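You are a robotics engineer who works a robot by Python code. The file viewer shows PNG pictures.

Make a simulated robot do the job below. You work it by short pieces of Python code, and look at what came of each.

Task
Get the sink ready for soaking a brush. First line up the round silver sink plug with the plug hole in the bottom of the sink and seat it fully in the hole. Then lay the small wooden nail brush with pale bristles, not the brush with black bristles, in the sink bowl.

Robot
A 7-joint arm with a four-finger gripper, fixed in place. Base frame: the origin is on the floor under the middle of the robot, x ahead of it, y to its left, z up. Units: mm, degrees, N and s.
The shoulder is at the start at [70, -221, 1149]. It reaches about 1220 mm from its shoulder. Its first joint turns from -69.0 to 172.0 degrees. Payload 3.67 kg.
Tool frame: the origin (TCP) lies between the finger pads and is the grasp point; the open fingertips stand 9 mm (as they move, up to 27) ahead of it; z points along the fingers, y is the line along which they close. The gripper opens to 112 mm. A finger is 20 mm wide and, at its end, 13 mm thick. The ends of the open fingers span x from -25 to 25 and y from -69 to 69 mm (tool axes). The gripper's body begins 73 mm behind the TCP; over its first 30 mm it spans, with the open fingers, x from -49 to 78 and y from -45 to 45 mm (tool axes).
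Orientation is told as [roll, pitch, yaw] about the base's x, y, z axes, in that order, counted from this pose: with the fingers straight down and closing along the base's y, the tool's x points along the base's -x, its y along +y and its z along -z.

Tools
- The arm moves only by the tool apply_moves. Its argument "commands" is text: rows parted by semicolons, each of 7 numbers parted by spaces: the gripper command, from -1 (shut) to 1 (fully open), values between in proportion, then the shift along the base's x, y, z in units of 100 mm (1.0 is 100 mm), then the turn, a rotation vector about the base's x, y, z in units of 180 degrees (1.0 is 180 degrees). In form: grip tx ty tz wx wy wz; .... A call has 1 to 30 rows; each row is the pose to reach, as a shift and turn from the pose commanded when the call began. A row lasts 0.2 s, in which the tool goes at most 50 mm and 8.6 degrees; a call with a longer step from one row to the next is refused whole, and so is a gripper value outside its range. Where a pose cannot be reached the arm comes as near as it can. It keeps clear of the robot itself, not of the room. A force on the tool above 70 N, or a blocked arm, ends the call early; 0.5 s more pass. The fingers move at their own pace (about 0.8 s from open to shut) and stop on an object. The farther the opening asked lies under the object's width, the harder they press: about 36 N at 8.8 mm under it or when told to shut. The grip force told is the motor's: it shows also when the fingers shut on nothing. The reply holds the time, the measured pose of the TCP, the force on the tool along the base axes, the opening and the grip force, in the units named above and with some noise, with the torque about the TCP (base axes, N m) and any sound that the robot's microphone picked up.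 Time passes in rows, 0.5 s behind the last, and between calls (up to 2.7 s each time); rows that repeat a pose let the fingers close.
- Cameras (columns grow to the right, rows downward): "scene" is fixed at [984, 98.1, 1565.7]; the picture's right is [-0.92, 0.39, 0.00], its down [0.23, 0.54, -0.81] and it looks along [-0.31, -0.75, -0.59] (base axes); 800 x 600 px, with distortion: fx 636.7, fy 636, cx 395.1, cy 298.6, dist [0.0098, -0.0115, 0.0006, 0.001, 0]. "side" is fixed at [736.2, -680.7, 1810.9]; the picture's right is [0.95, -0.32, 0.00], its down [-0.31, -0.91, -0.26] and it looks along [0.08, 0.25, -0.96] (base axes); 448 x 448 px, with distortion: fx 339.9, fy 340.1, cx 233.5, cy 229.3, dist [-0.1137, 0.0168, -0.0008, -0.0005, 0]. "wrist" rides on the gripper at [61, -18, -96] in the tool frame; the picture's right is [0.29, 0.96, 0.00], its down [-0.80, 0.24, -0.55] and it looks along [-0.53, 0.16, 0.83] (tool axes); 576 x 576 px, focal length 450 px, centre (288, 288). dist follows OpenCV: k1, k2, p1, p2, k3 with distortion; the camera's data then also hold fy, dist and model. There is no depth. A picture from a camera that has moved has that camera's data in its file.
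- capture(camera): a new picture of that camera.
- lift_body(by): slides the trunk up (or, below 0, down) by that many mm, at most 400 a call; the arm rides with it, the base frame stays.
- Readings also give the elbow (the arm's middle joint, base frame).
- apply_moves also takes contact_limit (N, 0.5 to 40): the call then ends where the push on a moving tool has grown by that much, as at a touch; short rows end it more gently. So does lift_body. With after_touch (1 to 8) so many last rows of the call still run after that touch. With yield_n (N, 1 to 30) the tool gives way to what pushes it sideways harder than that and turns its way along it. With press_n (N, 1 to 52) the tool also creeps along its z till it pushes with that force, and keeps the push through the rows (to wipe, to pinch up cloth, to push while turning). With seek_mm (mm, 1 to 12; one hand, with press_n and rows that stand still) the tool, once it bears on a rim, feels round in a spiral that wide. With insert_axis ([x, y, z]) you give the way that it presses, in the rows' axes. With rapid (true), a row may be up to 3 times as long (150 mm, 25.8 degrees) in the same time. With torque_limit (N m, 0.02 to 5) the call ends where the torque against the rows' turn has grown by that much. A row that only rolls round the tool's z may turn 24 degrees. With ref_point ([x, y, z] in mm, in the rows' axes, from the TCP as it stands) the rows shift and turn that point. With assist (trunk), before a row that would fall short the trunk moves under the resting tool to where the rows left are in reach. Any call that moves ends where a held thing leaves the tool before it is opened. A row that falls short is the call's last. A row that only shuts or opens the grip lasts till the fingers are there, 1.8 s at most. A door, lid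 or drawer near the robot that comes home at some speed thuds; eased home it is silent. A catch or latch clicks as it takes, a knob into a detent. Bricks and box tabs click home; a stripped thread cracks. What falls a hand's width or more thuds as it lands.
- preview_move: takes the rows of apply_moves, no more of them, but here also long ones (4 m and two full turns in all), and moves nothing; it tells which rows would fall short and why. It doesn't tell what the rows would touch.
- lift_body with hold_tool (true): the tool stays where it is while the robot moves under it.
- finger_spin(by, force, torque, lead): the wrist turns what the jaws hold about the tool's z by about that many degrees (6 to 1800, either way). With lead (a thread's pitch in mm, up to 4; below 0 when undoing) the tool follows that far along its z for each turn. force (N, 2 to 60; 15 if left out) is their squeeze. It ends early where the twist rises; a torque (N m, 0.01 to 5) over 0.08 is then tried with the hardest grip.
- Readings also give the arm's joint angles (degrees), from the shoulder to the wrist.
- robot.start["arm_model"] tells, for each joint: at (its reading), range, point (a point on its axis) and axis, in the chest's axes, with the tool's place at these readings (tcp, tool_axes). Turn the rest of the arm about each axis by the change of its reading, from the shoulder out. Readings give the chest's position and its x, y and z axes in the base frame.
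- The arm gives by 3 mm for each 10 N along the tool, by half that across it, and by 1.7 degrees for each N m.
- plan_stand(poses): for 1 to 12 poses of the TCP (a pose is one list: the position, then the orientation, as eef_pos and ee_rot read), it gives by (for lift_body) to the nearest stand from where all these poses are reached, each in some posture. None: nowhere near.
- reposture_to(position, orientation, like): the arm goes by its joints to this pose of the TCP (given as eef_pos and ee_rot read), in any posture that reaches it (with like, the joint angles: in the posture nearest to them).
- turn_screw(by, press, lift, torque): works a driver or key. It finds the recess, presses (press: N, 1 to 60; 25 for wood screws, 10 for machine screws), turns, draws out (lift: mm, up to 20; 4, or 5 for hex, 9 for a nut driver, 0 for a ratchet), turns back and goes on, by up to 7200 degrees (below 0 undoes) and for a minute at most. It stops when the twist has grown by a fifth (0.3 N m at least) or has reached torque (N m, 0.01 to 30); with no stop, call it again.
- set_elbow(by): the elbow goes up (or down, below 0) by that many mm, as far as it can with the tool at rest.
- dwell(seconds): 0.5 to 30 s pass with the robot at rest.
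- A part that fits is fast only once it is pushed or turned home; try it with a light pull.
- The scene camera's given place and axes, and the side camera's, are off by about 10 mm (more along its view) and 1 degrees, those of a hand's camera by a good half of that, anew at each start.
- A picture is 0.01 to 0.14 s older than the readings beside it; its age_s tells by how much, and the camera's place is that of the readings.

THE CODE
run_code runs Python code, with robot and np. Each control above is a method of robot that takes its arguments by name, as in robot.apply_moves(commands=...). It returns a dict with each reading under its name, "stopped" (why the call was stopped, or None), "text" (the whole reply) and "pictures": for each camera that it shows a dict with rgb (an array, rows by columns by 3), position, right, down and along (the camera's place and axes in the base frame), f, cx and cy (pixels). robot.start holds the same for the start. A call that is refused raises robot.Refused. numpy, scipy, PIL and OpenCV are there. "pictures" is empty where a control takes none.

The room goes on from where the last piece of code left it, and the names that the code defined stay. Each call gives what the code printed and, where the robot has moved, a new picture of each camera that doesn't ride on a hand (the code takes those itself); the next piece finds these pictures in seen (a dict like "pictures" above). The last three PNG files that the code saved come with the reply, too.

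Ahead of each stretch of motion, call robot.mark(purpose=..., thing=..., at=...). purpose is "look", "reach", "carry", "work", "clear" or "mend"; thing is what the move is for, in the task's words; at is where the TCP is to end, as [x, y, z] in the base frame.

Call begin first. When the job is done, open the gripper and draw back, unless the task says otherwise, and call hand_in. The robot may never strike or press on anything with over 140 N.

Request:
begin()

```text
The code runs in /workdir/runs/start0.
clock: 0.0
eef_pos: [427.0, -596.5, 1166.2]
ee_rot: [0.0, 0.0, -0.1]
ft_force: [1.1, -0.1, 0.6]
ft_torque: [-0.02, -0.02, -0.02]
opening: 112.0
grip_force: 0.0
joint angles: [132.2, -14.4, -82.4, 119.2, -128.4, 75.0, 83.3]
elbow: [451.7, -129.9, 1492.7]
trunk travel left (down, up): [-597.0, 243.0]
chest position: [0.1, -1.0, 1148.8]
chest axes: [[1.0, -0.0002, -0.0002], [0.0002, 1.0, 0.0004], [0.0002, -0.0004, 1.0]]
at 0 s; pictures: scene, side
```

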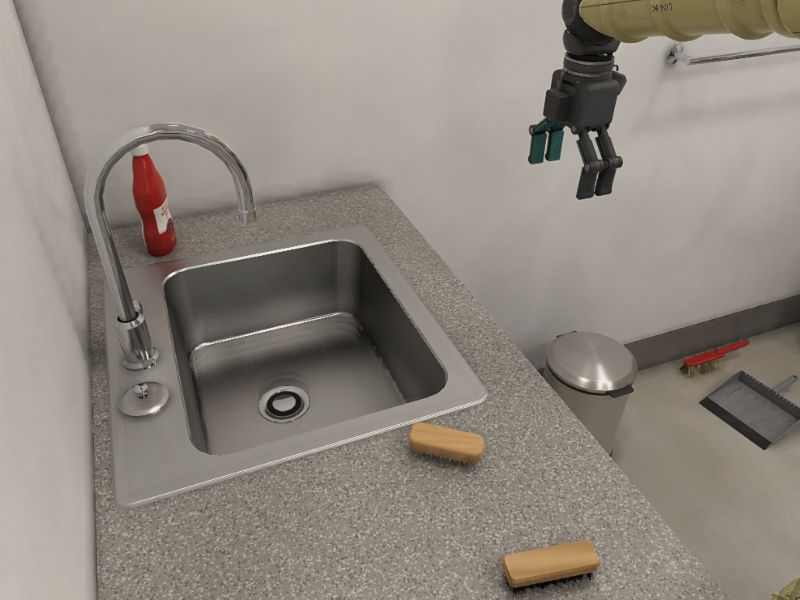

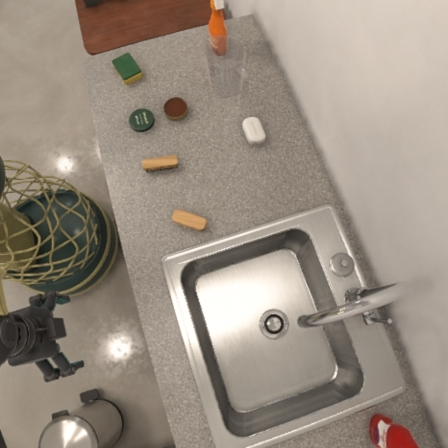

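```python
import cv2, json
from PIL import Image
print({k:(v if k not in('pictures',) else None) for k,v in robot.start.items()})
P=robot.start['pictures']
for k,v in P.items(): print(k,{a:b for a,b in v.items() if a!='rgb'})
def crop(p,box,s,name):
    im=Image.fromarray(p['rgb']).crop(box); im=im.resize((im.width*s,im.height*s),Image.BICUBIC); im.save(name)
crop(P['scene'],(90,290,330,450),5,'a.png')
crop(P['scene'],(390,400,630,600),5,'b.png')
crop(P['side'],(240,230,420,370),6,'c.png')
```

```text
{'stopped': None, 'text': 'clock: 0.0\neef_pos: [427.0, -596.5, 1166.2]\nee_rot: [0.0, 0.0, -0.1]\nft_force: [1.1, -0.1, 0.6]\nft_torque: [-0.02, -0.02, -0.02]\nopening: 112.0\ngrip_force: 0.0\njoint angles: [132.2, -14.4, -82.4, 119.2, -128.4, 75.0, 83.3]\nelbow: [451.7, -129.9, 1492.7]\ntrunk travel left (down, up): [-597.0, 243.0]\nchest position: [0.1, -1.0, 1148.8]\nchest axes: [[1.0, -0.0002, -0.0002], [0.0002, 1.0, 0.0004], [0.0002, -0.0004, 1.0]]', 'clock': 0.0, 'eef_pos': [427.0, -596.5, 1166.2], 'ee_rot': [0.0, 0.0, -0.1], 'ft_force': [1.1, -0.1, 0.6], 'ft_torque': [-0.02, -0.02, -0.02], 'opening': 112.0, 'grip_force': 0.0, 'joint angles': [132.2, -14.4, -82.4, 119.2, -128.4, 75.0, 83.3], 'elbow': [451.7, -129.9, 1492.7], 'trunk travel left (down, up)': [-597.0, 243.0], 'chest position': [0.1, -1.0, 1148.8], 'chest axes': [[1.0, -0.0002, -0.0002], [0.0002, 1.0, 0.0004], [0.0002, -0.0004, 1.0]], 'pictures': None, 'arm_model': {'at': [132.15, -14.44, -82.42, 119.24, -128.44, 75.03, 83.3], 'range': [[-66.0, 170.0], [-23.0, 147.0], [-147.0, 147.0], [2.0, 144.0], [-164.0, 164.0], [-115.0, 115.0], [-172.0, 172.0]], 'point': [[69.8, -135.8, 0.1], [69.8, -221.1, 0.2], [181.8, -182.1, 101.6], [453.0, -126.4, 340.6], [463.4, -282.9, 323.0], [426.3, -596.1, 238.9], [426.3,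 -596.1, 183.9]], 'axis': [[0.0, -1.0, 0.0004], [0.6712, -0.0003, -0.7412], [0.7178, 0.2496, 0.6499], [0.641, 0.1275, -0.7569], [-0.1135, -0.9595, -0.2578], [0.9931, -0.1174, -0.0001], [-0.0002, -0.0005, -1.0]], 'slides': [False, False, False, False, False, False, False], 'tcp': [426.3, -596.2, 17.4], 'tool_axes': [[-1.0, 0.0008, 0.0002], [0.0008, 1.0, -0.0005], [-0.0002, -0.0005, -1.0]]}}
scene {'position': array([ 984. ,   98.1, 1565.7]), 'right': array([-0.9225,  0.386 ,  0.    ]), 'down': array([ 0.2271,  0.5428, -0.8086]), 'along': array([-0.3121, -0.7459, -0.5884]), 'f': 636.7, 'cx': 395.1, 'cy': 298.6, 'fy': 636.0, 'dist': array([ 0.0098, -0.0115,  0.0006,  0.001 ,  0.    ]), 'model': 'radial', 'age_s': 0.022}
wrist {'position': array([ 364.9, -615.9, 1262.7]), 'right': array([-0.2867,  0.9581,  0.0017]), 'down': array([0.7982, 0.2379, 0.5534]), 'along': array([ 0.5298,  0.16  , -0.8329]), 'f': 449.5, 'cx': 288.0, 'cy': 288.0, 'age_s': 0.036}
side {'position': array([ 736.2, -680.7, 1810.9]), 'right': array([ 0.948 , -0.3182,  0.    ]), 'down': array([-0.307 , -0.9147, -0.2629]), 'along': array([ 0.0836,  0.2492, -0.9648]), 'f': 339.9, 'cx': 233.5, 'cy': 229.3, 'fy': 340.1, 'dist': array([-0.1137,  0.0168, -0.0008, -0.0005,  0.    ]), 'model': 'radial', 'age_s': 0.041}
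at 0 s; pictures: a.png, b.png, c.png
```

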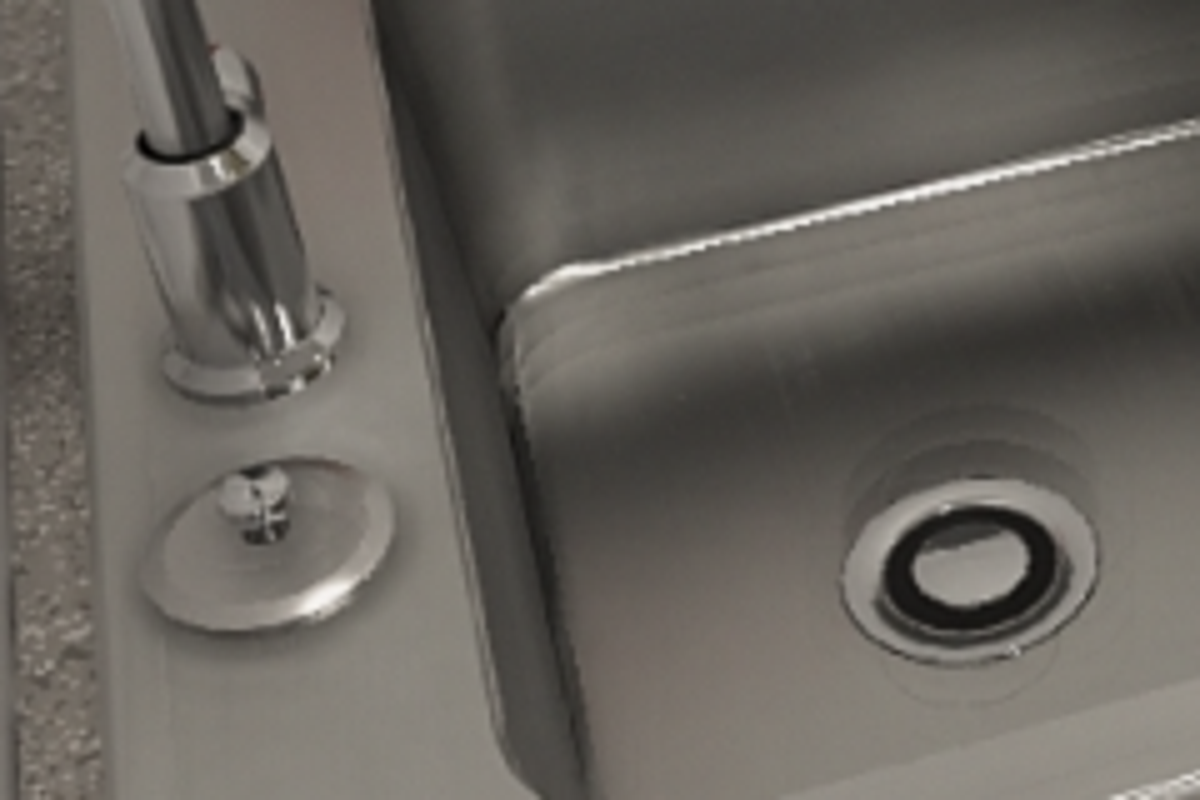

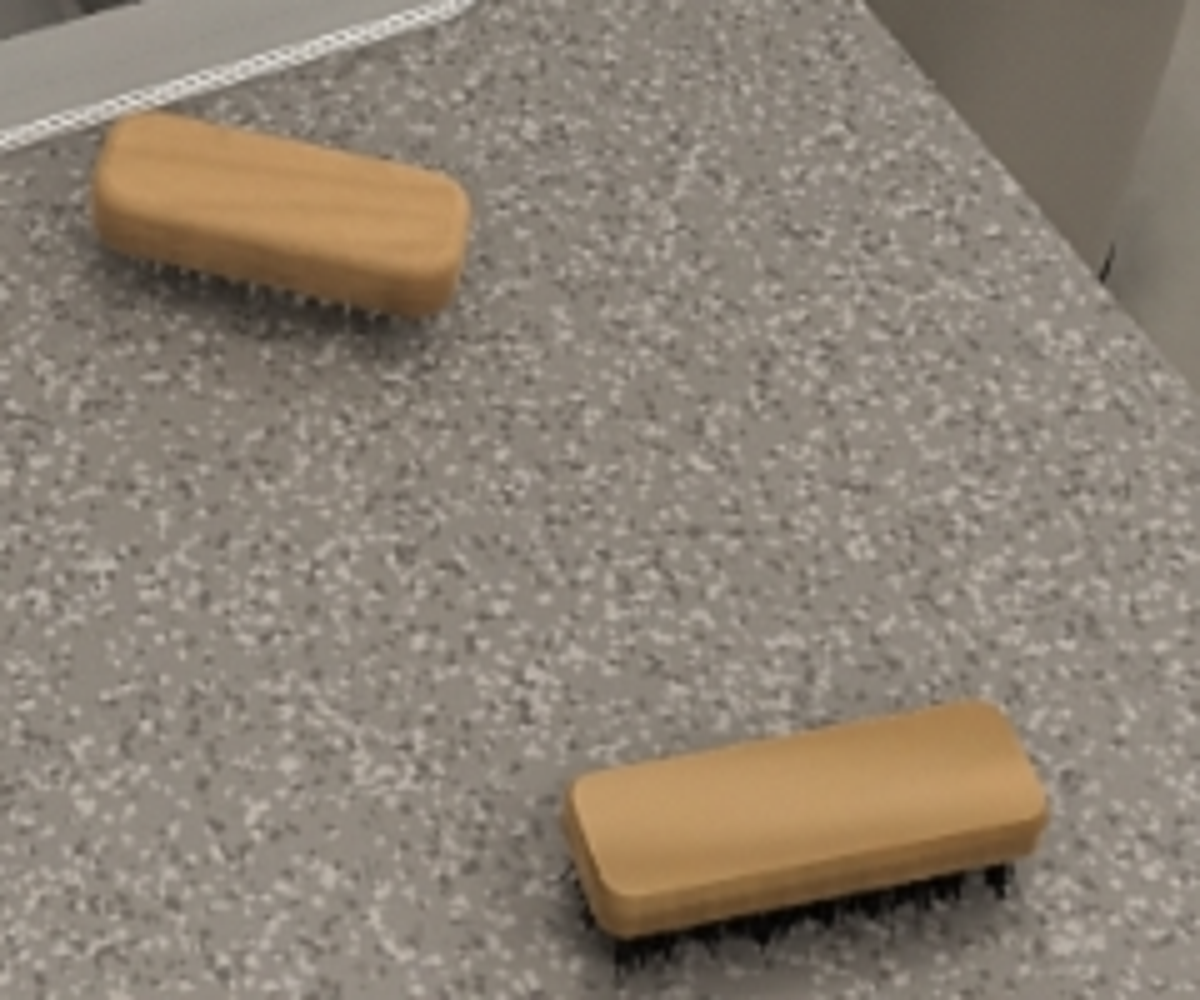

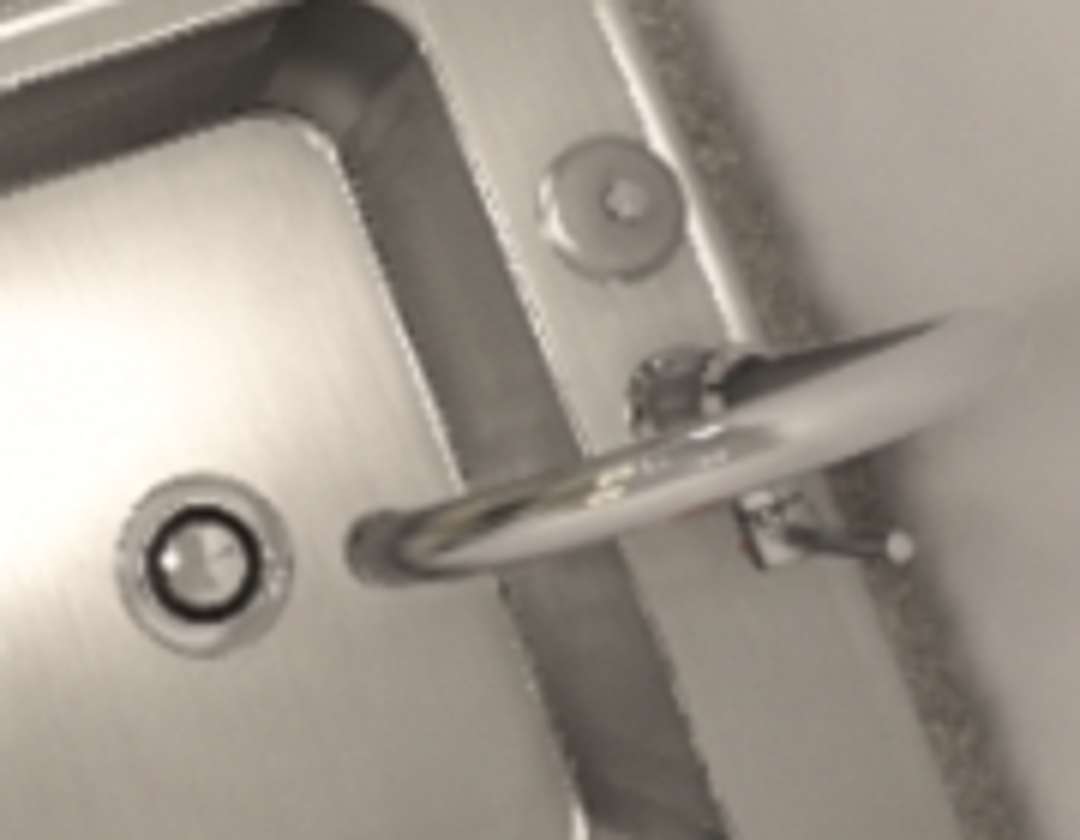

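```python
np.set_printoptions(precision=2,suppress=True)
def ray(p,uv):
    K=np.array([[p['f'],0,p['cx']],[0,p.get('fy',p['f']),p['cy']],[0,0,1]])
    d=np.array(p.get('dist',np.zeros(5)),float)
    n=cv2.undistortPoints(np.array([[uv]],float),K,d)[0,0]
    v=n[0]*np.array(p['right'])+n[1]*np.array(p['down'])+np.array(p['along'])
    return np.array(p['position'],float),v/np.linalg.norm(v)
def proj(p,X):
    X=np.atleast_2d(X).astype(float)
    K=np.array([[p['f'],0,p['cx']],[0,p.get('fy',p['f']),p['cy']],[0,0,1]])
    d=np.array(p.get('dist',np.zeros(5)),float)
    R=np.array([p['right'],p['down'],p['along']])
    Y=(X-p['position'])@R.T
    return cv2.projectPoints(Y,np.zeros(3),np.zeros(3),K,d)[0][:,0]
def tri(obs):
    A=np.zeros((3,3));b=np.zeros(3);rs=[]
    for p,uv in obs:
        o,v=ray(p,uv);M=np.eye(3)-np.outer(v,v);A+=M;b+=M@o;rs.append((o,M))
    X=np.linalg.solve(A,b)
    return X,[round(float(np.linalg.norm(M@(X-o))),1) for o,M in rs]
def onz(p,uv,z):
    o,v=ray(p,uv);return o+v*(z-o[2])/v[2]
S,D=P['scene'],P['side']
pts={'knob':((90+254/5-.5,290+490/5-.5),(240+625/6-.5,230+198/6-.5)),
'plugdisc':((90+268/5-.5,290+543/5-.5),(240+611/6-.5,230+207/6-.5)),
'drain':((90+970/5-.5,290+571/5-.5),(240+204/6-.5,230+566/6-.5)),
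'spout':((248,219),(303,321)),
'brush':((446,437),(189.5,219)),
'blackbrush':((551,558),(160,162)),
'sinkcorner_nearleft':((489,397),(162,258)),
'sinkcorner_farleft':((116,508),(333,204)),
'sinkcorner_nearright':((365,224),(224,452)),
'tapbase':((141,358),(353.5,296.5)),
}
for k,(a,b) in pts.items(): print(k,*tri([(S,a),(D,b)]))
Image.fromarray(P['wrist']['rgb']).resize((1152,1152),Image.BICUBIC).save('a.png')
crop(S,(60,100,520,520),3,'b.png')
crop(D,(130,130,448,448),4,'c.png')
```

```text
knob [1059.69 -633.86  941.59] [3.3, 3.3]
plugdisc [1060.18 -634.45  920.57] [3.7, 3.7]
drain [ 852.36 -728.66  740.17] [2.7, 2.7]
spout [ 867.31 -725.39 1121.28] [0.6, 0.6]
brush [ 708.7  -390.95  939.85] [0.2, 0.2]
blackbrush [ 676.98 -198.84  933.52] [0.4, 0.4]
sinkcorner_nearleft [ 603.89 -461.32  906.52] [1.4, 1.4]
sinkcorner_farleft [1109.2  -467.34  908.41] [3.0, 3.0]
sinkcorner_nearright [ 611.15 -964.85  932.96] [5.7, 5.7]
tapbase [1056.36 -724.82  921.27] [2.6, 2.6]
at 0 s; pictures: a.png, b.png, c.png
```

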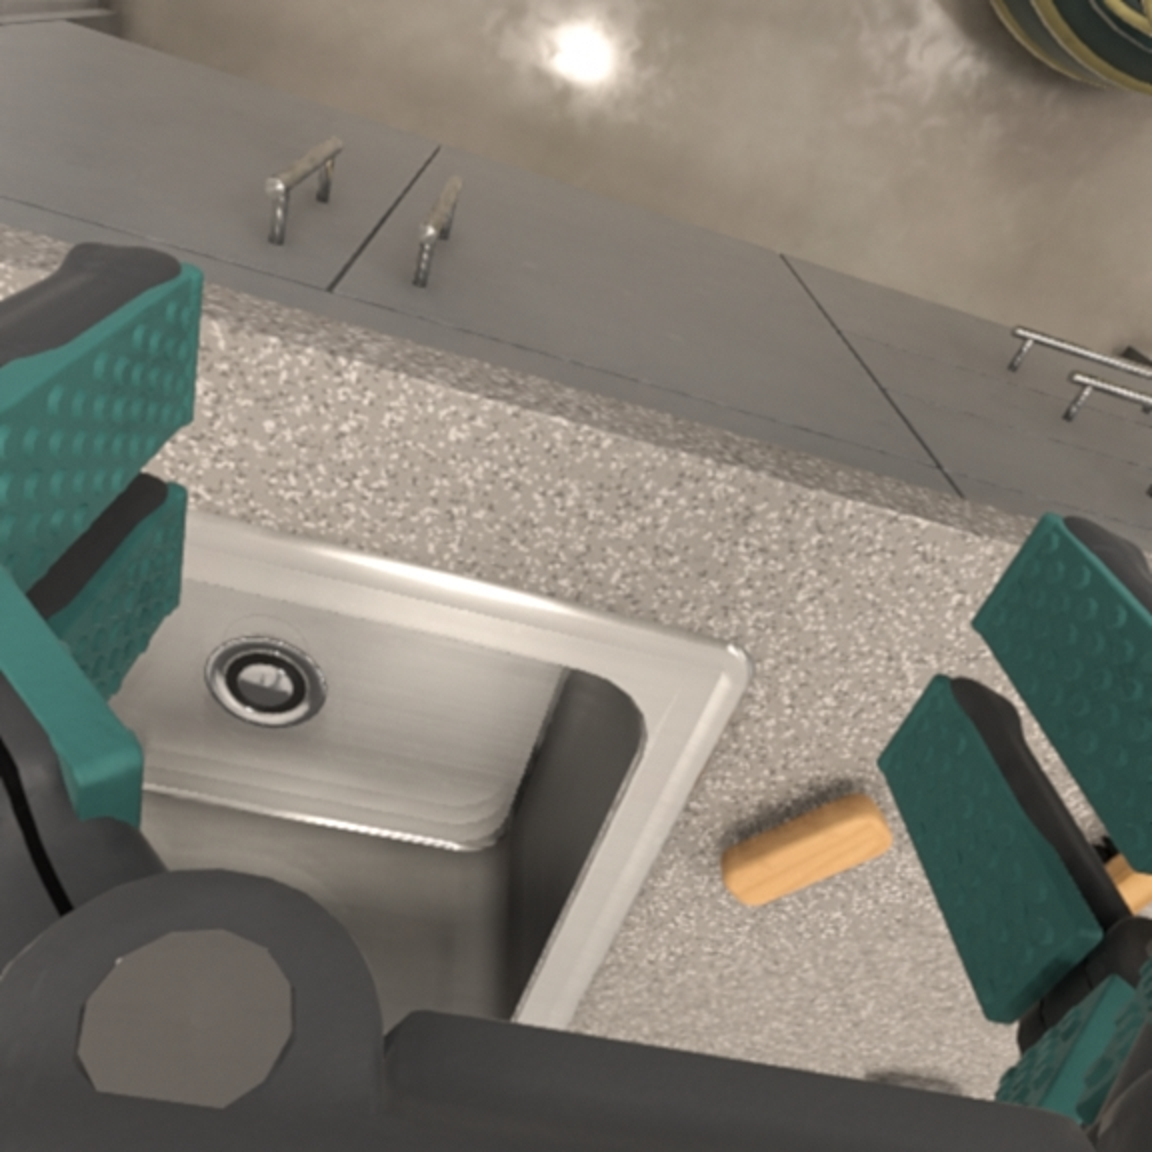

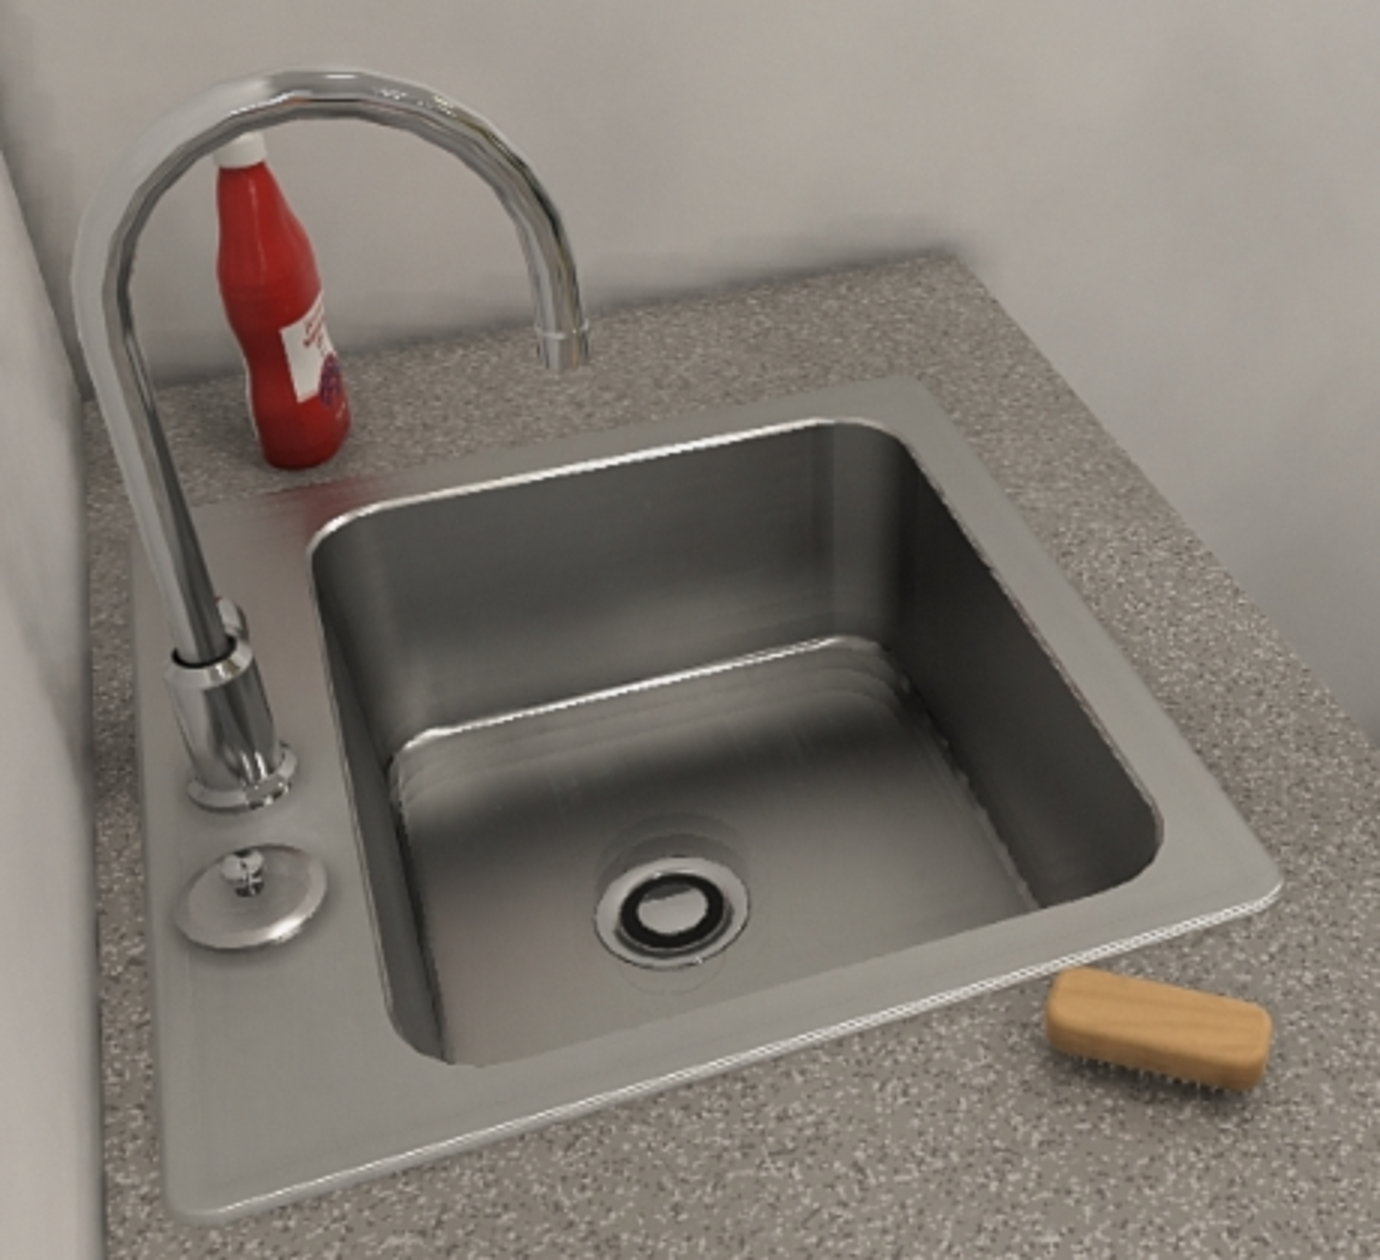

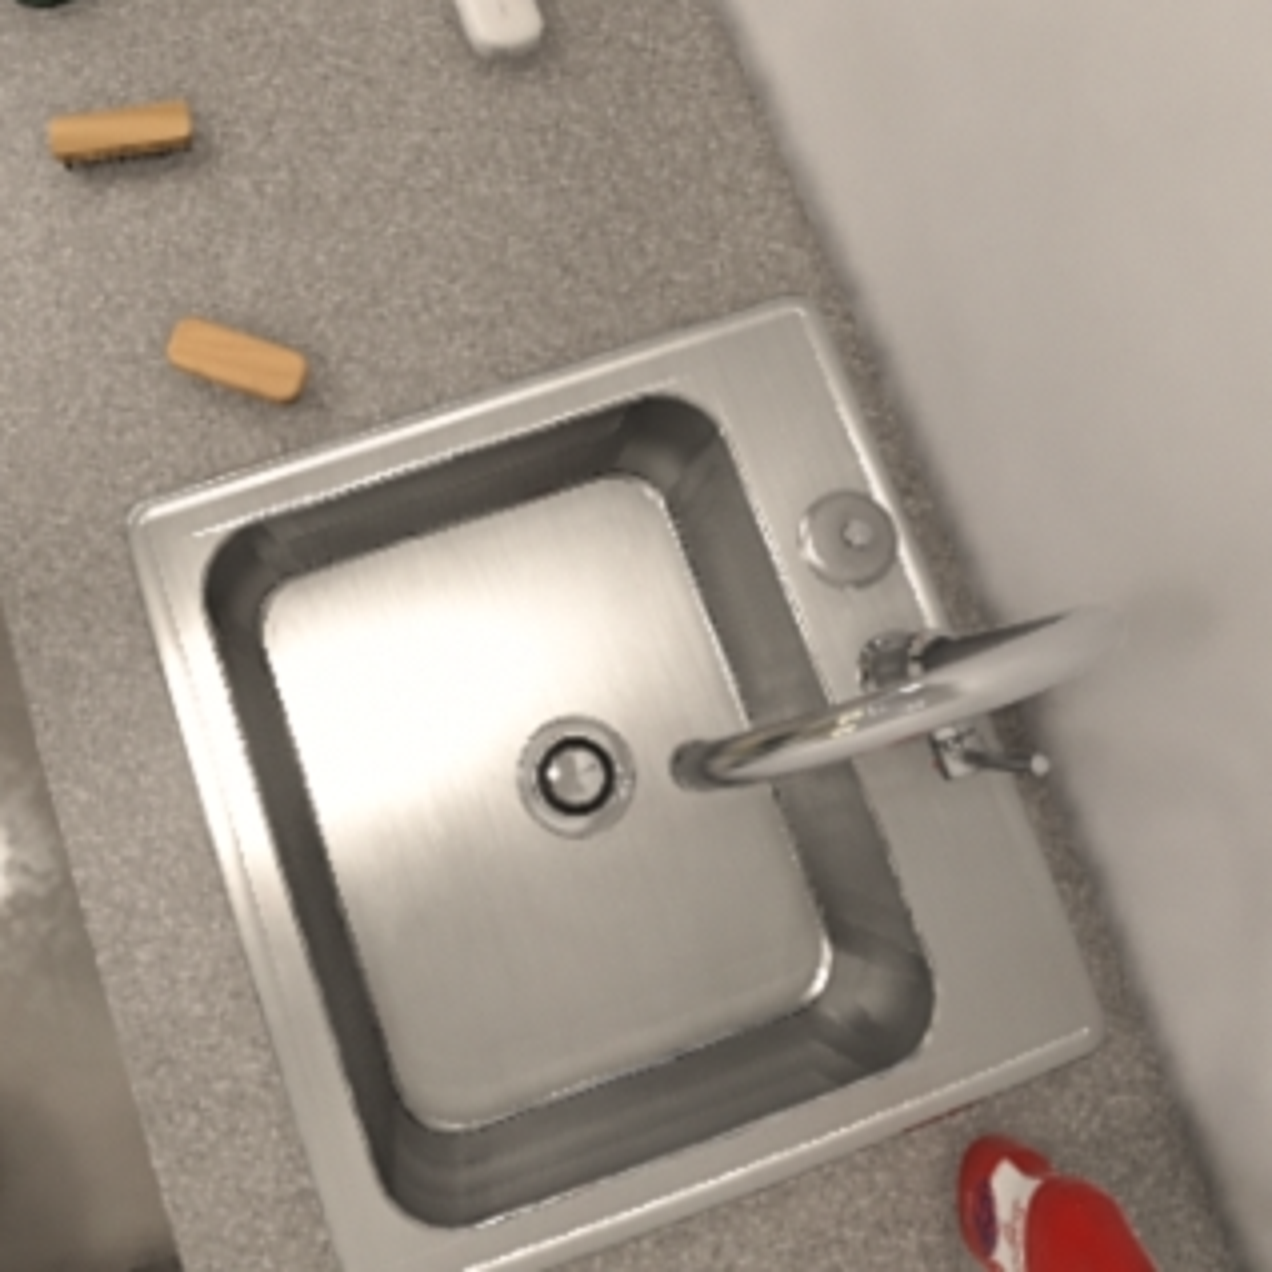

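```python
from scipy.spatial.transform import Rotation as Rot
R0=np.diag([-1.,1,-1])
def Rof(rpy): return Rot.from_euler('xyz',rpy,degrees=True).as_matrix()@R0
W=P['wrist']
print('drain',tri([(S,pts['drain'][0]),(D,pts['drain'][1]),(W,(266/2-.5,681/2-.5))]))
print('brush',tri([(S,pts['brush'][0]),(D,pts['brush'][1]),(W,(810/2-.5,858/2-.5))]))
print('corner',tri([(S,(489,397)),(D,(162,258)),(W,(746/2-.5,649/2-.5))]))
cur=robot.start
def row(g,p,R,p0,R_0):
    t=(np.array(p)-p0)/100; w=Rot.from_matrix(R@R_0.T).as_rotvec()/np.pi
    return ' '.join('%.5f'%x for x in [g,*t,*w])
p0=np.array(cur['eef_pos']);Rc=Rof(cur['ee_rot'])
for tilt in [0,15,18,20,22,25,28,32]:
    rpy=[0,-tilt,-22.6]
    R=Rof(rpy)
    p=np.array([1060,-634,940])-R@np.array([0,0,15])
    print(tilt,p,R[:,2])
    print(robot.preview_move(commands=row(0,p,R,p0,Rc))['text'])
    print(robot.plan_stand(poses=[[*map(float,p),*rpy]])['text'])
```

```text
drain (array([ 852.51, -721.59,  744.29]), [4.3, 7.0, 8.6])
brush (array([ 708.18, -387.54,  942.6 ]), [2.0, 4.2, 5.7])
corner (array([ 605.11, -458.9 ,  910.48]), [1.1, 3.9, 3.2])
0 [1060. -634.  955.] [ 0.  0. -1.]
would fall short: row 1 (row 1: joint 7 at its end (1 is at the shoulder); short by 79.0 mm and 3.0 degrees; no clear posture reaches the last pose from here; with assist the robot looks for a place from which the rows are in reach)
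by: None
15 [1056.42 -632.51  954.49] [ 0.24 -0.1  -0.97]
would fall short: row 1 (row 1: joint 7 at its end (1 is at the shoulder); short by 9.0 mm and 0.0 degrees; no clear posture reaches the last pose from here; it does with the tool turned by [-12.0, -28.0, 0.0] degrees about the base axes; with assist the robot looks for a place from which the rows are in reach)
by: None
18 [1055.72 -632.22  954.27] [ 0.29 -0.12 -0.95]
every row is in reach
by: None
20 [1055.26 -632.03  954.1 ] [ 0.32 -0.13 -0.94]
every row is in reach
by: None
22 [1054.81 -631.84  953.91] [ 0.35 -0.14 -0.93]
every row is in reach
by: None
25 [1054.15 -631.56  953.59] [ 0.39 -0.16 -0.91]
every row is in reach
by: None
28 [1053.5  -631.29  953.24] [ 0.43 -0.18 -0.88]
every row is in reach
by: None
32 [1052.66 -630.95  952.72] [ 0.49 -0.2  -0.85]
every row is in reach
by: 0.0
at 0 s; pictures: scene, side
```

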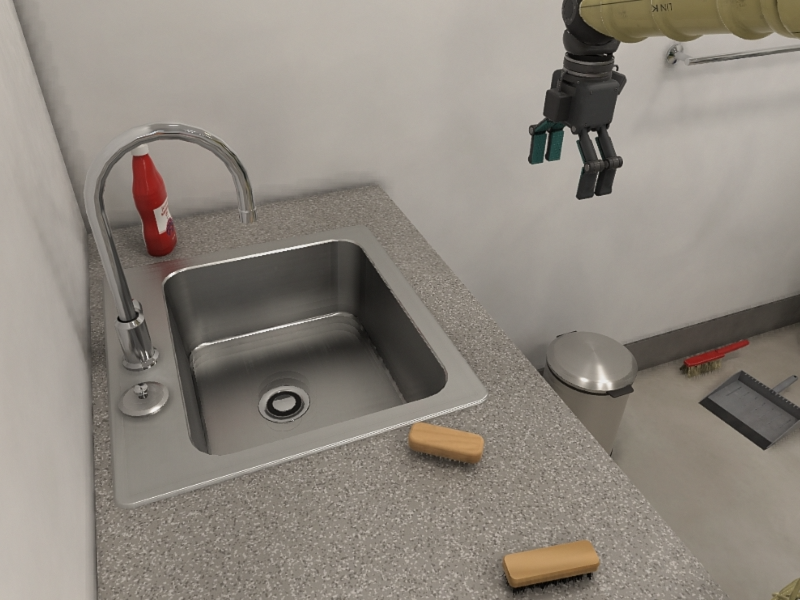

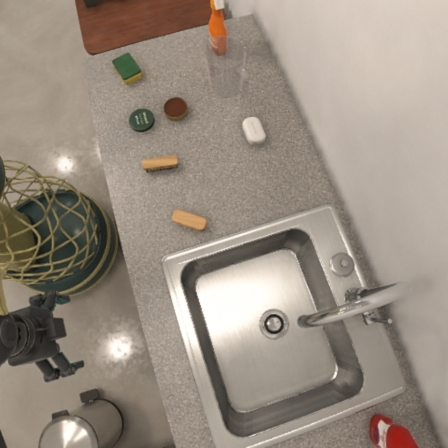

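```python
AM=robot.start['arm_model']
AT=np.array(AM['at']);PT=np.array(AM['point']);AX=np.array(AM['axis']);AX/=np.linalg.norm(AX,axis=1)[:,None];RG=np.array(AM['range'])
chest=np.array(cur['chest position'])
def fk(q,ch=None):
    ch=chest if ch is None else np.array(ch)
    R=np.eye(3);t=np.zeros(3);ps=[];axs=[]
    for i in range(7):
        ps.append(R@PT[i]+t+ch);axs.append(R@AX[i])
        Ri=Rot.from_rotvec(AX[i]*np.radians(q[i]-AT[i])).as_matrix()
        t=R@(PT[i]-Ri@PT[i])+t;R=R@Ri
    return R@np.array(AM['tcp'])+t+ch,R@np.array(AM['tool_axes']).T,np.array(ps),np.array(axs)
def ik(p,R,q,n=60):
    q=np.array(q,float)
    for _ in range(n):
        x,Rx,ps,axs=fk(q)
        e=np.r_[(p-x)/300,Rot.from_matrix(R@Rx.T).as_rotvec()]
        J=np.vstack([np.cross(axs,x-ps).T/300,axs.T])
        q+=np.degrees(J.T@np.linalg.solve(J@J.T+1e-3*np.eye(6),e)); q=np.clip(q,RG[:,0],RG[:,1])
    return q,np.linalg.norm(p-fk(q)[0])
for a in [2,10,20,30,40,50,60]:
    q=AT.copy();q[3]=a;ps=fk(q)[2];print(a,np.linalg.norm(ps[5]-ps[1]))
from scipy.spatial.transform import Slerp
def sim(way,q,n=10,pr=True):
    for (pa,Ra),(pb,Rb) in zip(way[:-1],way[1:]):
        sl=Slerp([0,1],Rot.from_matrix([Ra,Rb]))
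        for k,s in enumerate(np.linspace(0,1,n+1)[1:]):
            q,e=ik(pa+(pb-pa)*s,sl(s).as_matrix(),q)
            ps=fk(q)[2]
            if pr and k%3==0: print(q.round(0),round(e,1),'elb',ps[3].round(0),'wr',ps[5].round(0))
        print()
    return q
Rg=Rof([0,-22,-22.6])
q=sim([(p0,Rc),(np.array([1010,-612,1000.]),Rg),(np.array([1055,-632,954.]),Rg),(np.array([880,-640,960.]),Rg),(np.array([850,-722,775.]),Rg)],AT)
# tap curve on plane y=-725
for uv in [(128,318),(95,200),(110,155),(165,131),(215,145),(243,185),(248,220)]:
    o,v=ray(S,uv);print(uv,o+v*(-725-o[1])/v[1])
```

```text
2 1001.005248412753
10 1002.4569389567301
20 997.4159507399827
30 984.7963264134795
40 964.6945904800757
50 937.2645496866622
60 902.7162001314559
[ 130.  -15.  -80.  116. -123.   75.   89.] 0.0 elb [ 469. -125. 1470.] wr [ 477. -596. 1371.]
[ 122.  -14.  -73.  101. -111.   73.  107.] 0.0 elb [ 513. -135. 1409.] wr [ 627. -593. 1319.]
[ 113.  -10.  -70.   81. -103.   69.  127.] 0.0 elb [ 553. -170. 1338.] wr [ 779. -588. 1263.]
[ 102.   -0.  -71.   50. -101.   64.  153.] 0.0 elb [ 581. -254. 1244.] wr [ 933. -580. 1205.]

[ 101.    0.  -71.   49. -101.   64.  154.] 0.0 elb [ 582. -260. 1239.] wr [ 938. -582. 1201.]
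[  99.    3.  -72.   44. -102.   64.  156.] 0.0 elb [ 583. -281. 1223.] wr [ 951. -588. 1187.]
[  98.    5.  -72.   38. -102.   64.  159.] 0.0 elb [ 581. -305. 1206.] wr [ 965. -594. 1173.]
[  95.    9.  -72.   30. -102.   64.  163.] 0.0 elb [ 577. -335. 1186.] wr [ 978. -600. 1159.]

[  97.    6.  -71.   38. -102.   63.  158.] 0.0 elb [ 582. -307. 1200.] wr [ 961. -601. 1160.]
[101.  -0. -69.  55. -99.  61. 148.] 0.0 elb [ 583. -256. 1233.] wr [ 908. -603. 1162.]
[104.  -4. -68.  67. -97.  59. 139.] 0.0 elb [ 579. -224. 1260.] wr [ 856. -606. 1164.]
[107.  -6. -67.  77. -95.  59. 131.] 0.0 elb [ 573. -202. 1284.] wr [ 803. -608. 1165.]

[106.  -5. -66.  77. -94.  58. 130.] 0.0 elb [ 576. -210. 1275.] wr [ 800. -616. 1147.]
[102.  -2. -64.  75. -91.  55. 127.] 0.0 elb [ 582. -236. 1246.] wr [ 791. -641. 1091.]
[ 99.   1. -62.  73. -88.  53. 124.] 0.0 elb [ 585. -264. 1214.] wr [ 782. -666. 1036.]
[ 95.   4. -61.  70. -86.  51. 122.] 0.0 elb [ 585. -294. 1179.] wr [ 773. -690.  980.]

(128, 318) [1059.48 -725.    999.65]
(95, 200) [1055.13 -725.   1189.13]
(110, 155) [1023.28 -725.   1244.93]
(165, 131) [ 953.16 -725.   1265.32]
(215, 145) [ 895.57 -725.   1237.61]
(243, 185) [ 867.6  -725.   1174.94]
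(248, 220) [ 868.15 -725.   1120.09]
at 0 s; pictures: none, as the robot has not moved
```

```python
from scipy.optimize import least_squares
def camtool(W,p,R):
    return R.T@(np.array(W['position'])-p), np.array([W['right'],W['down'],W['along']])@R
ct,Ct=camtool(W,p0,Rc);print(ct,Ct)
F=np.array([[25,-56,9],[5,-56,9],[-5,-56,9],[-25,-56,9],[25,56,9],[5,56,9],[-5,56,9],[-25,56,9]],float)
uv=np.array([(202,270),(193,420),(186,487),(180,603),(1050,515),(973,624),(942,676),(878,765)])/2-.5
print(proj(W,F@Rc.T+p0)-uv)
def pj(X,c,C,f=449.5):
    Y=(np.atleast_2d(X)-c)@C.T;return Y[:,:2]/Y[:,2:]*f+287.5
def res(x):
    C=Ct@Rot.from_rotvec(np.radians(x[3:6])).as_matrix().T
    return np.r_[(pj(F,ct+x[:3],C)-uv).ravel()/1.5,x[:3]/4,x[3:6]/.5]
s=least_squares(res,np.zeros(6));print(s.x,s.fun)

def smooth(n): 
    t=np.linspace(0,1,n+1)[1:]; return t
def path(ctrl,Ra,Rb,g0,g1,vmax=42,wmax=7.5,rot_span=(0,1),g_span=(0,.7),nmin=3):
    # Bezier through control points, eased ends
    ctrl=np.array(ctrl,float)
    from scipy.special import comb
    u=np.linspace(0,1,400);m=len(ctrl)-1
    B=sum(comb(m,i)*(u**i*(1-u)**(m-i))[:,None]*ctrl[i] for i in range(m+1))
    L=np.r_[0,np.cumsum(np.linalg.norm(np.diff(B,axis=0),axis=1))]
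    sl=Slerp([0,1],Rot.from_matrix([Ra,Rb]))
    for n in range(nmin,31):
        w=np.minimum(1,np.minimum(np.arange(1,n+1)/2.5,np.arange(n,0,-1)/3.5));s=np.cumsum(w)/w.sum()
        ps=np.array([np.interp(s*L[-1],L,B[:,k]) for k in range(3)]).T
        sr=np.clip((s-rot_span[0])/(rot_span[1]-rot_span[0]),0,1)
        ang=np.degrees(Rot.from_matrix(Rb@Ra.T).magnitude())
        if np.diff(np.r_[0,s]).max()*L[-1]<=vmax and np.diff(np.r_[0,sr]).max()*ang<=wmax: break
    gs=g0+(g1-g0)*np.clip((s-g_span[0])/(g_span[1]-g_span[0]),0,1)
    return [(g,p,sl(r).as_matrix()) for g,p,r in zip(gs,ps,sr)]
CP=p0.copy();CR=Rof([0,0,-0.05]);CG=1.0
def cmds(rows): return '; '.join(row(g,p,R,CP,CR) for g,p,R in rows)
def gof(mm): return mm/56-1
Rg=Rof([0,-23,-17])
knob=np.array([1060,-630,940.])
pA=knob+np.array([-95,32,95])
rows=path([CP,[750,-560,1130],pA],CR,Rg,1,gof(50))
print(len(rows),robot.preview_move(commands=cmds(rows+[(gof(50),knob-Rg[:,2]*60,Rg),(gof(50),knob-Rg[:,2]*15-Rg[:,0]*15,Rg),(gof(50),knob-Rg[:,2]*15-Rg[:,0]*30,Rg)]))['text'])
for X in [knob,knob-[0,0,20],[1056,-722,920],[852,-722,742]]: print(pj(Rg.T@(X-pA),ct,Ct))
```

```text
[ 62.07 -19.51 -96.5 ] [[ 0.29  0.96 -0.  ]
 [-0.8   0.24 -0.55]
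 [-0.53  0.16  0.83]]
[[-15.13 -12.57]
 [-14.61  -7.98]
 [-12.83  -7.07]
 [-12.85  -4.78]
 [ -5.69  -9.36]
 [ -5.86  -5.51]
 [ -7.43  -5.76]
 [ -5.86  -4.35]]
[ 2.26 -2.86 -0.53  0.27 -0.19  0.03] [ 0.22 -0.84 -0.27  0.38  0.54  0.25 -0.11  0.54  0.27 -0.9   0.11  0.6
 -0.96 -0.01  0.01  0.15  0.57 -0.72 -0.13  0.54 -0.38  0.06]
16 would fall short: row 19 (row 19: joint 7 at its end (1 is at the shoulder); short by 4.0 mm and 0.0 degrees; no clear posture reaches the last pose from here; it does with the tool turned by [-9.0, -29.0, 0.0] degrees about the base axes; with assist the robot looks for a place from which the rows are in reach)
[[254.85 240.89]]
[[260.07 214.68]]
[[105.98 200.05]]
[[  76.18 -425.09]]
at 0 s; pictures: scene, side
```

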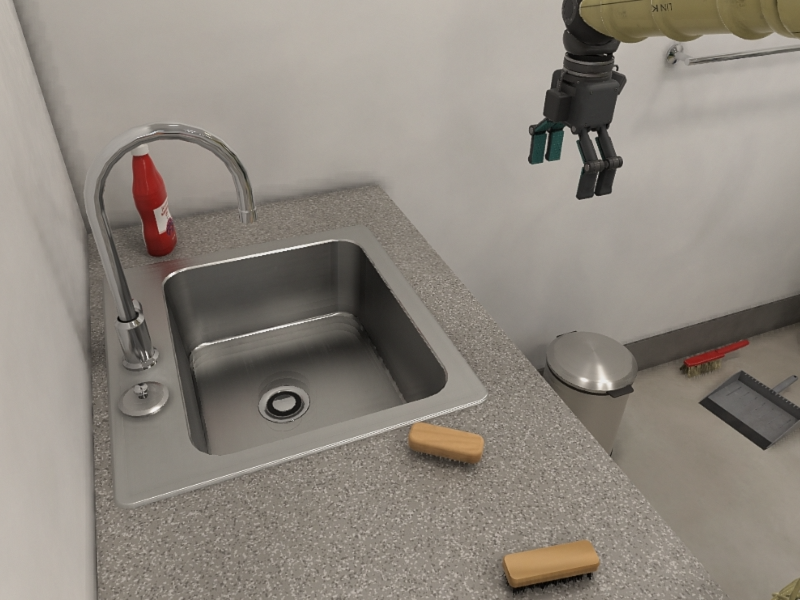

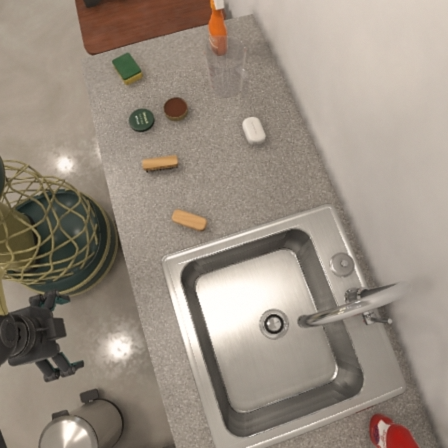

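```python
cam_x=s.x.copy()
LOG=[]
def go(rows,**kw):
    global CP,CR,CG,last
    r=robot.apply_moves(commands=cmds(rows),**kw); last=r
    print(r['text'])
    if r['stopped'] is None and not any(k in kw for k in('press_n','yield_n')):
        CG,CP,CR=rows[-1][0],np.array(rows[-1][1],float),rows[-1][2]
    else:
        CP=np.array(r['eef_pos']);CR=Rof(r['ee_rot']);CG=rows[-1][0]
    return r
def shot(name='a.png',s=2):
    r=robot.capture(camera='wrist');w=r['pictures']['wrist']
    w['tcp']=np.array(r.get('eef_pos',last['eef_pos']));w['rot']=r.get('ee_rot',last['ee_rot'])
    LOG.append(w);Image.fromarray(w['rgb']).resize((576*s,576*s),Image.BICUBIC).save(name);return w
Rg=Rof([0,-25,-17])
pA=knob+np.array([-85,28,90])
rows=path([CP,[750,-560,1130],pA],CR,Rg,1,gof(46))
robot.mark(purpose='reach',thing='round silver sink plug',at=[1066,-632,960])
r=go(rows)
w1=shot()
print({k:v for k,v in w1.items() if k!='rgb'})
```

```text
clock: 3.7
eef_pos: [974.9, -603.4, 1028.9]
ee_rot: [-0.2, -24.7, -16.6]
ft_force: [0.3, -0.4, -0.8]
ft_torque: [-0.03, -0.03, 0.0]
opening: 46.2
grip_force: 0.1
joint angles: [106.5, -4.7, -69.7, 62.5, -97.4, 62.1, 138.5]
elbow: [571.5, -212.4, 1285.3]
joints allow a turn about the tool's z of: [30.0, -320.0]
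trunk travel left (down, up): [-597.0, 243.0]
chest position: [0.7, 0.5, 1149.8]
chest axes: [[1.0, 0.0, -0.0003], [0.0, 1.0, 0.0003], [0.0003, -0.0003, 1.0]]
{'position': array([ 876.9, -592.1, 1091.5]), 'right': array([ 0.03,  0.99, -0.12]), 'down': array([0.54, 0.09, 0.84]), 'along': array([ 0.84, -0.09, -0.53]), 'f': 449.5, 'cx': 288.0, 'cy': 288.0, 'age_s': 0.052, 'tcp': array([ 974.9, -603.4, 1028.9]), 'rot': [-0.2, -24.7, -16.6]}
at 4 s; pictures: scene, side, a.png
```

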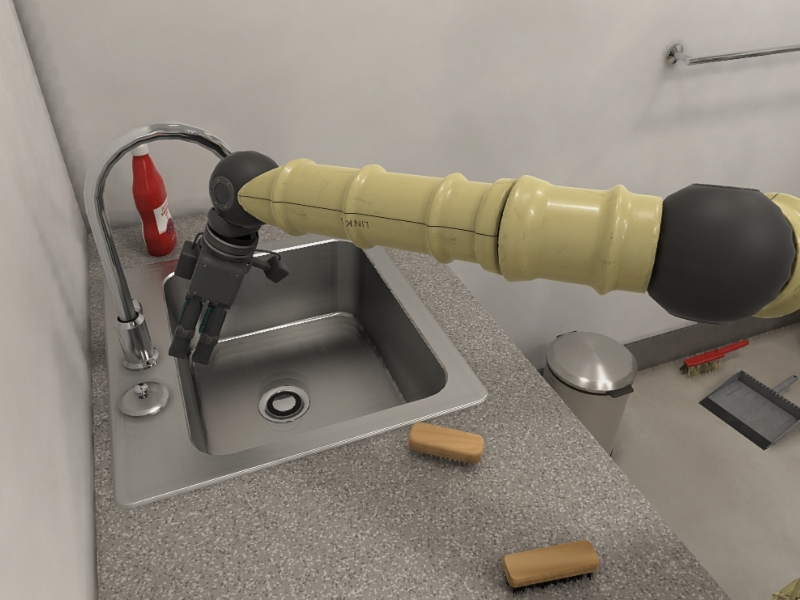

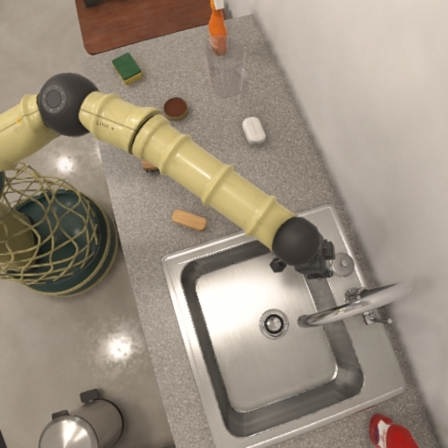

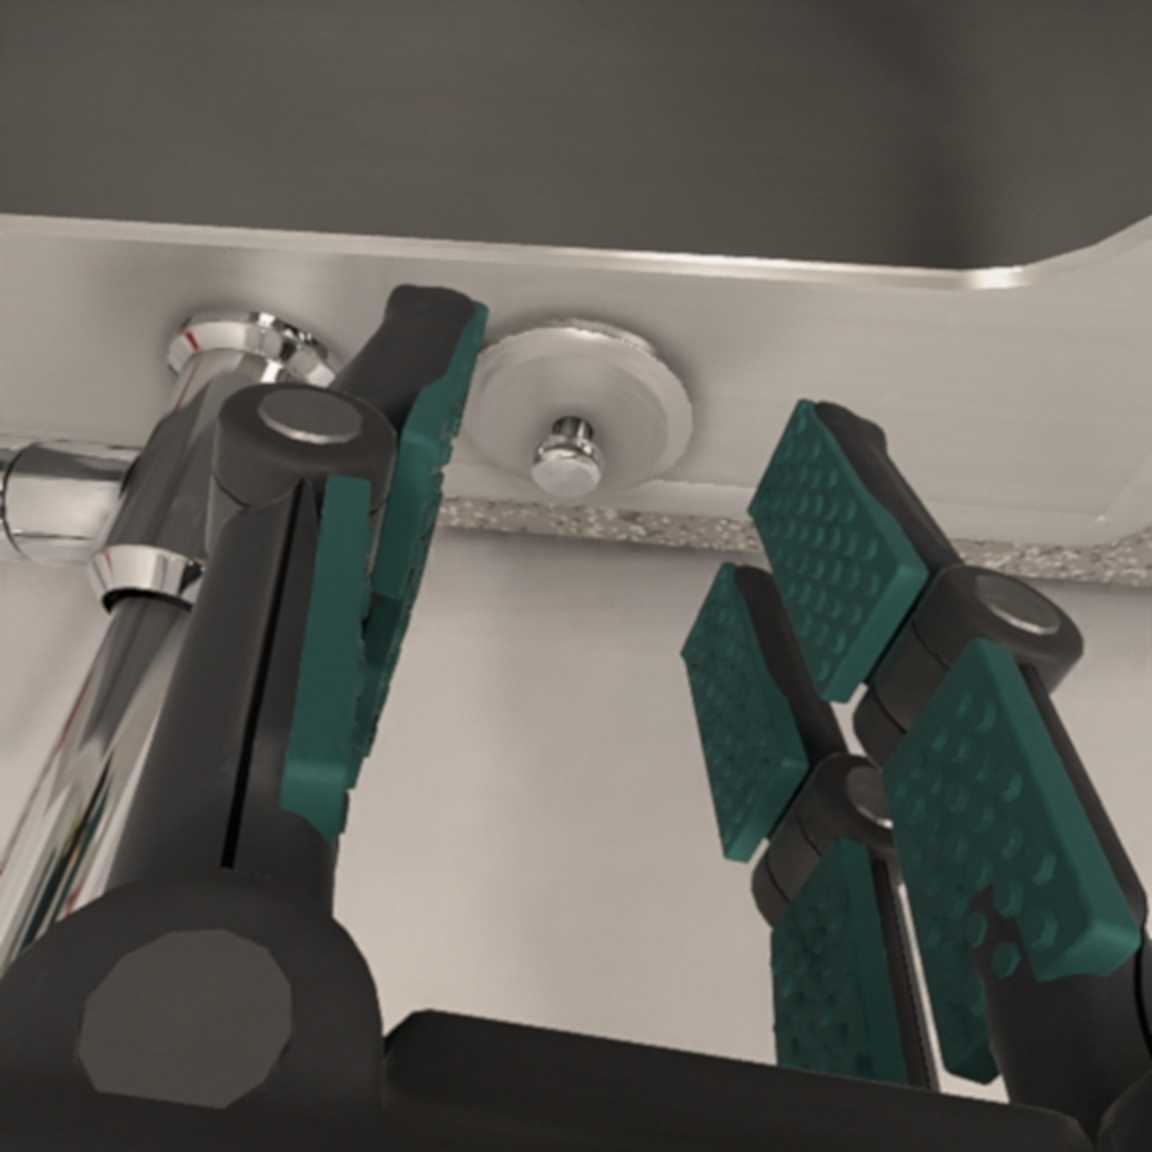

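```python
S1,D1=seen['scene'],seen['side']
def avg(cam,n=6):
    ims=[robot.capture(camera=cam) for _ in range(n)]
    w=dict(ims[-1]['pictures'][cam]);w['rgb']=np.mean([i['pictures'][cam]['rgb'] for i in ims],axis=0).round().astype(np.uint8)
    print(ims[-1]['text'][:200])
    return w
crop(w1,(220,140,360,260),9,'a.png')
crop(S1,(100,280,260,430),8,'b.png')
crop(S,(510,90,650,210),8,'c.png')
print(camtool(w1,w1['tcp'],Rof(w1['rot'])))
```

```text
(array([ 62.1 , -17.51, -97.41]), array([[ 0.29,  0.96,  0.  ],
       [-0.8 ,  0.24, -0.55],
       [-0.53,  0.16,  0.83]]))
at 4 s; pictures: a.png, b.png, c.png
```

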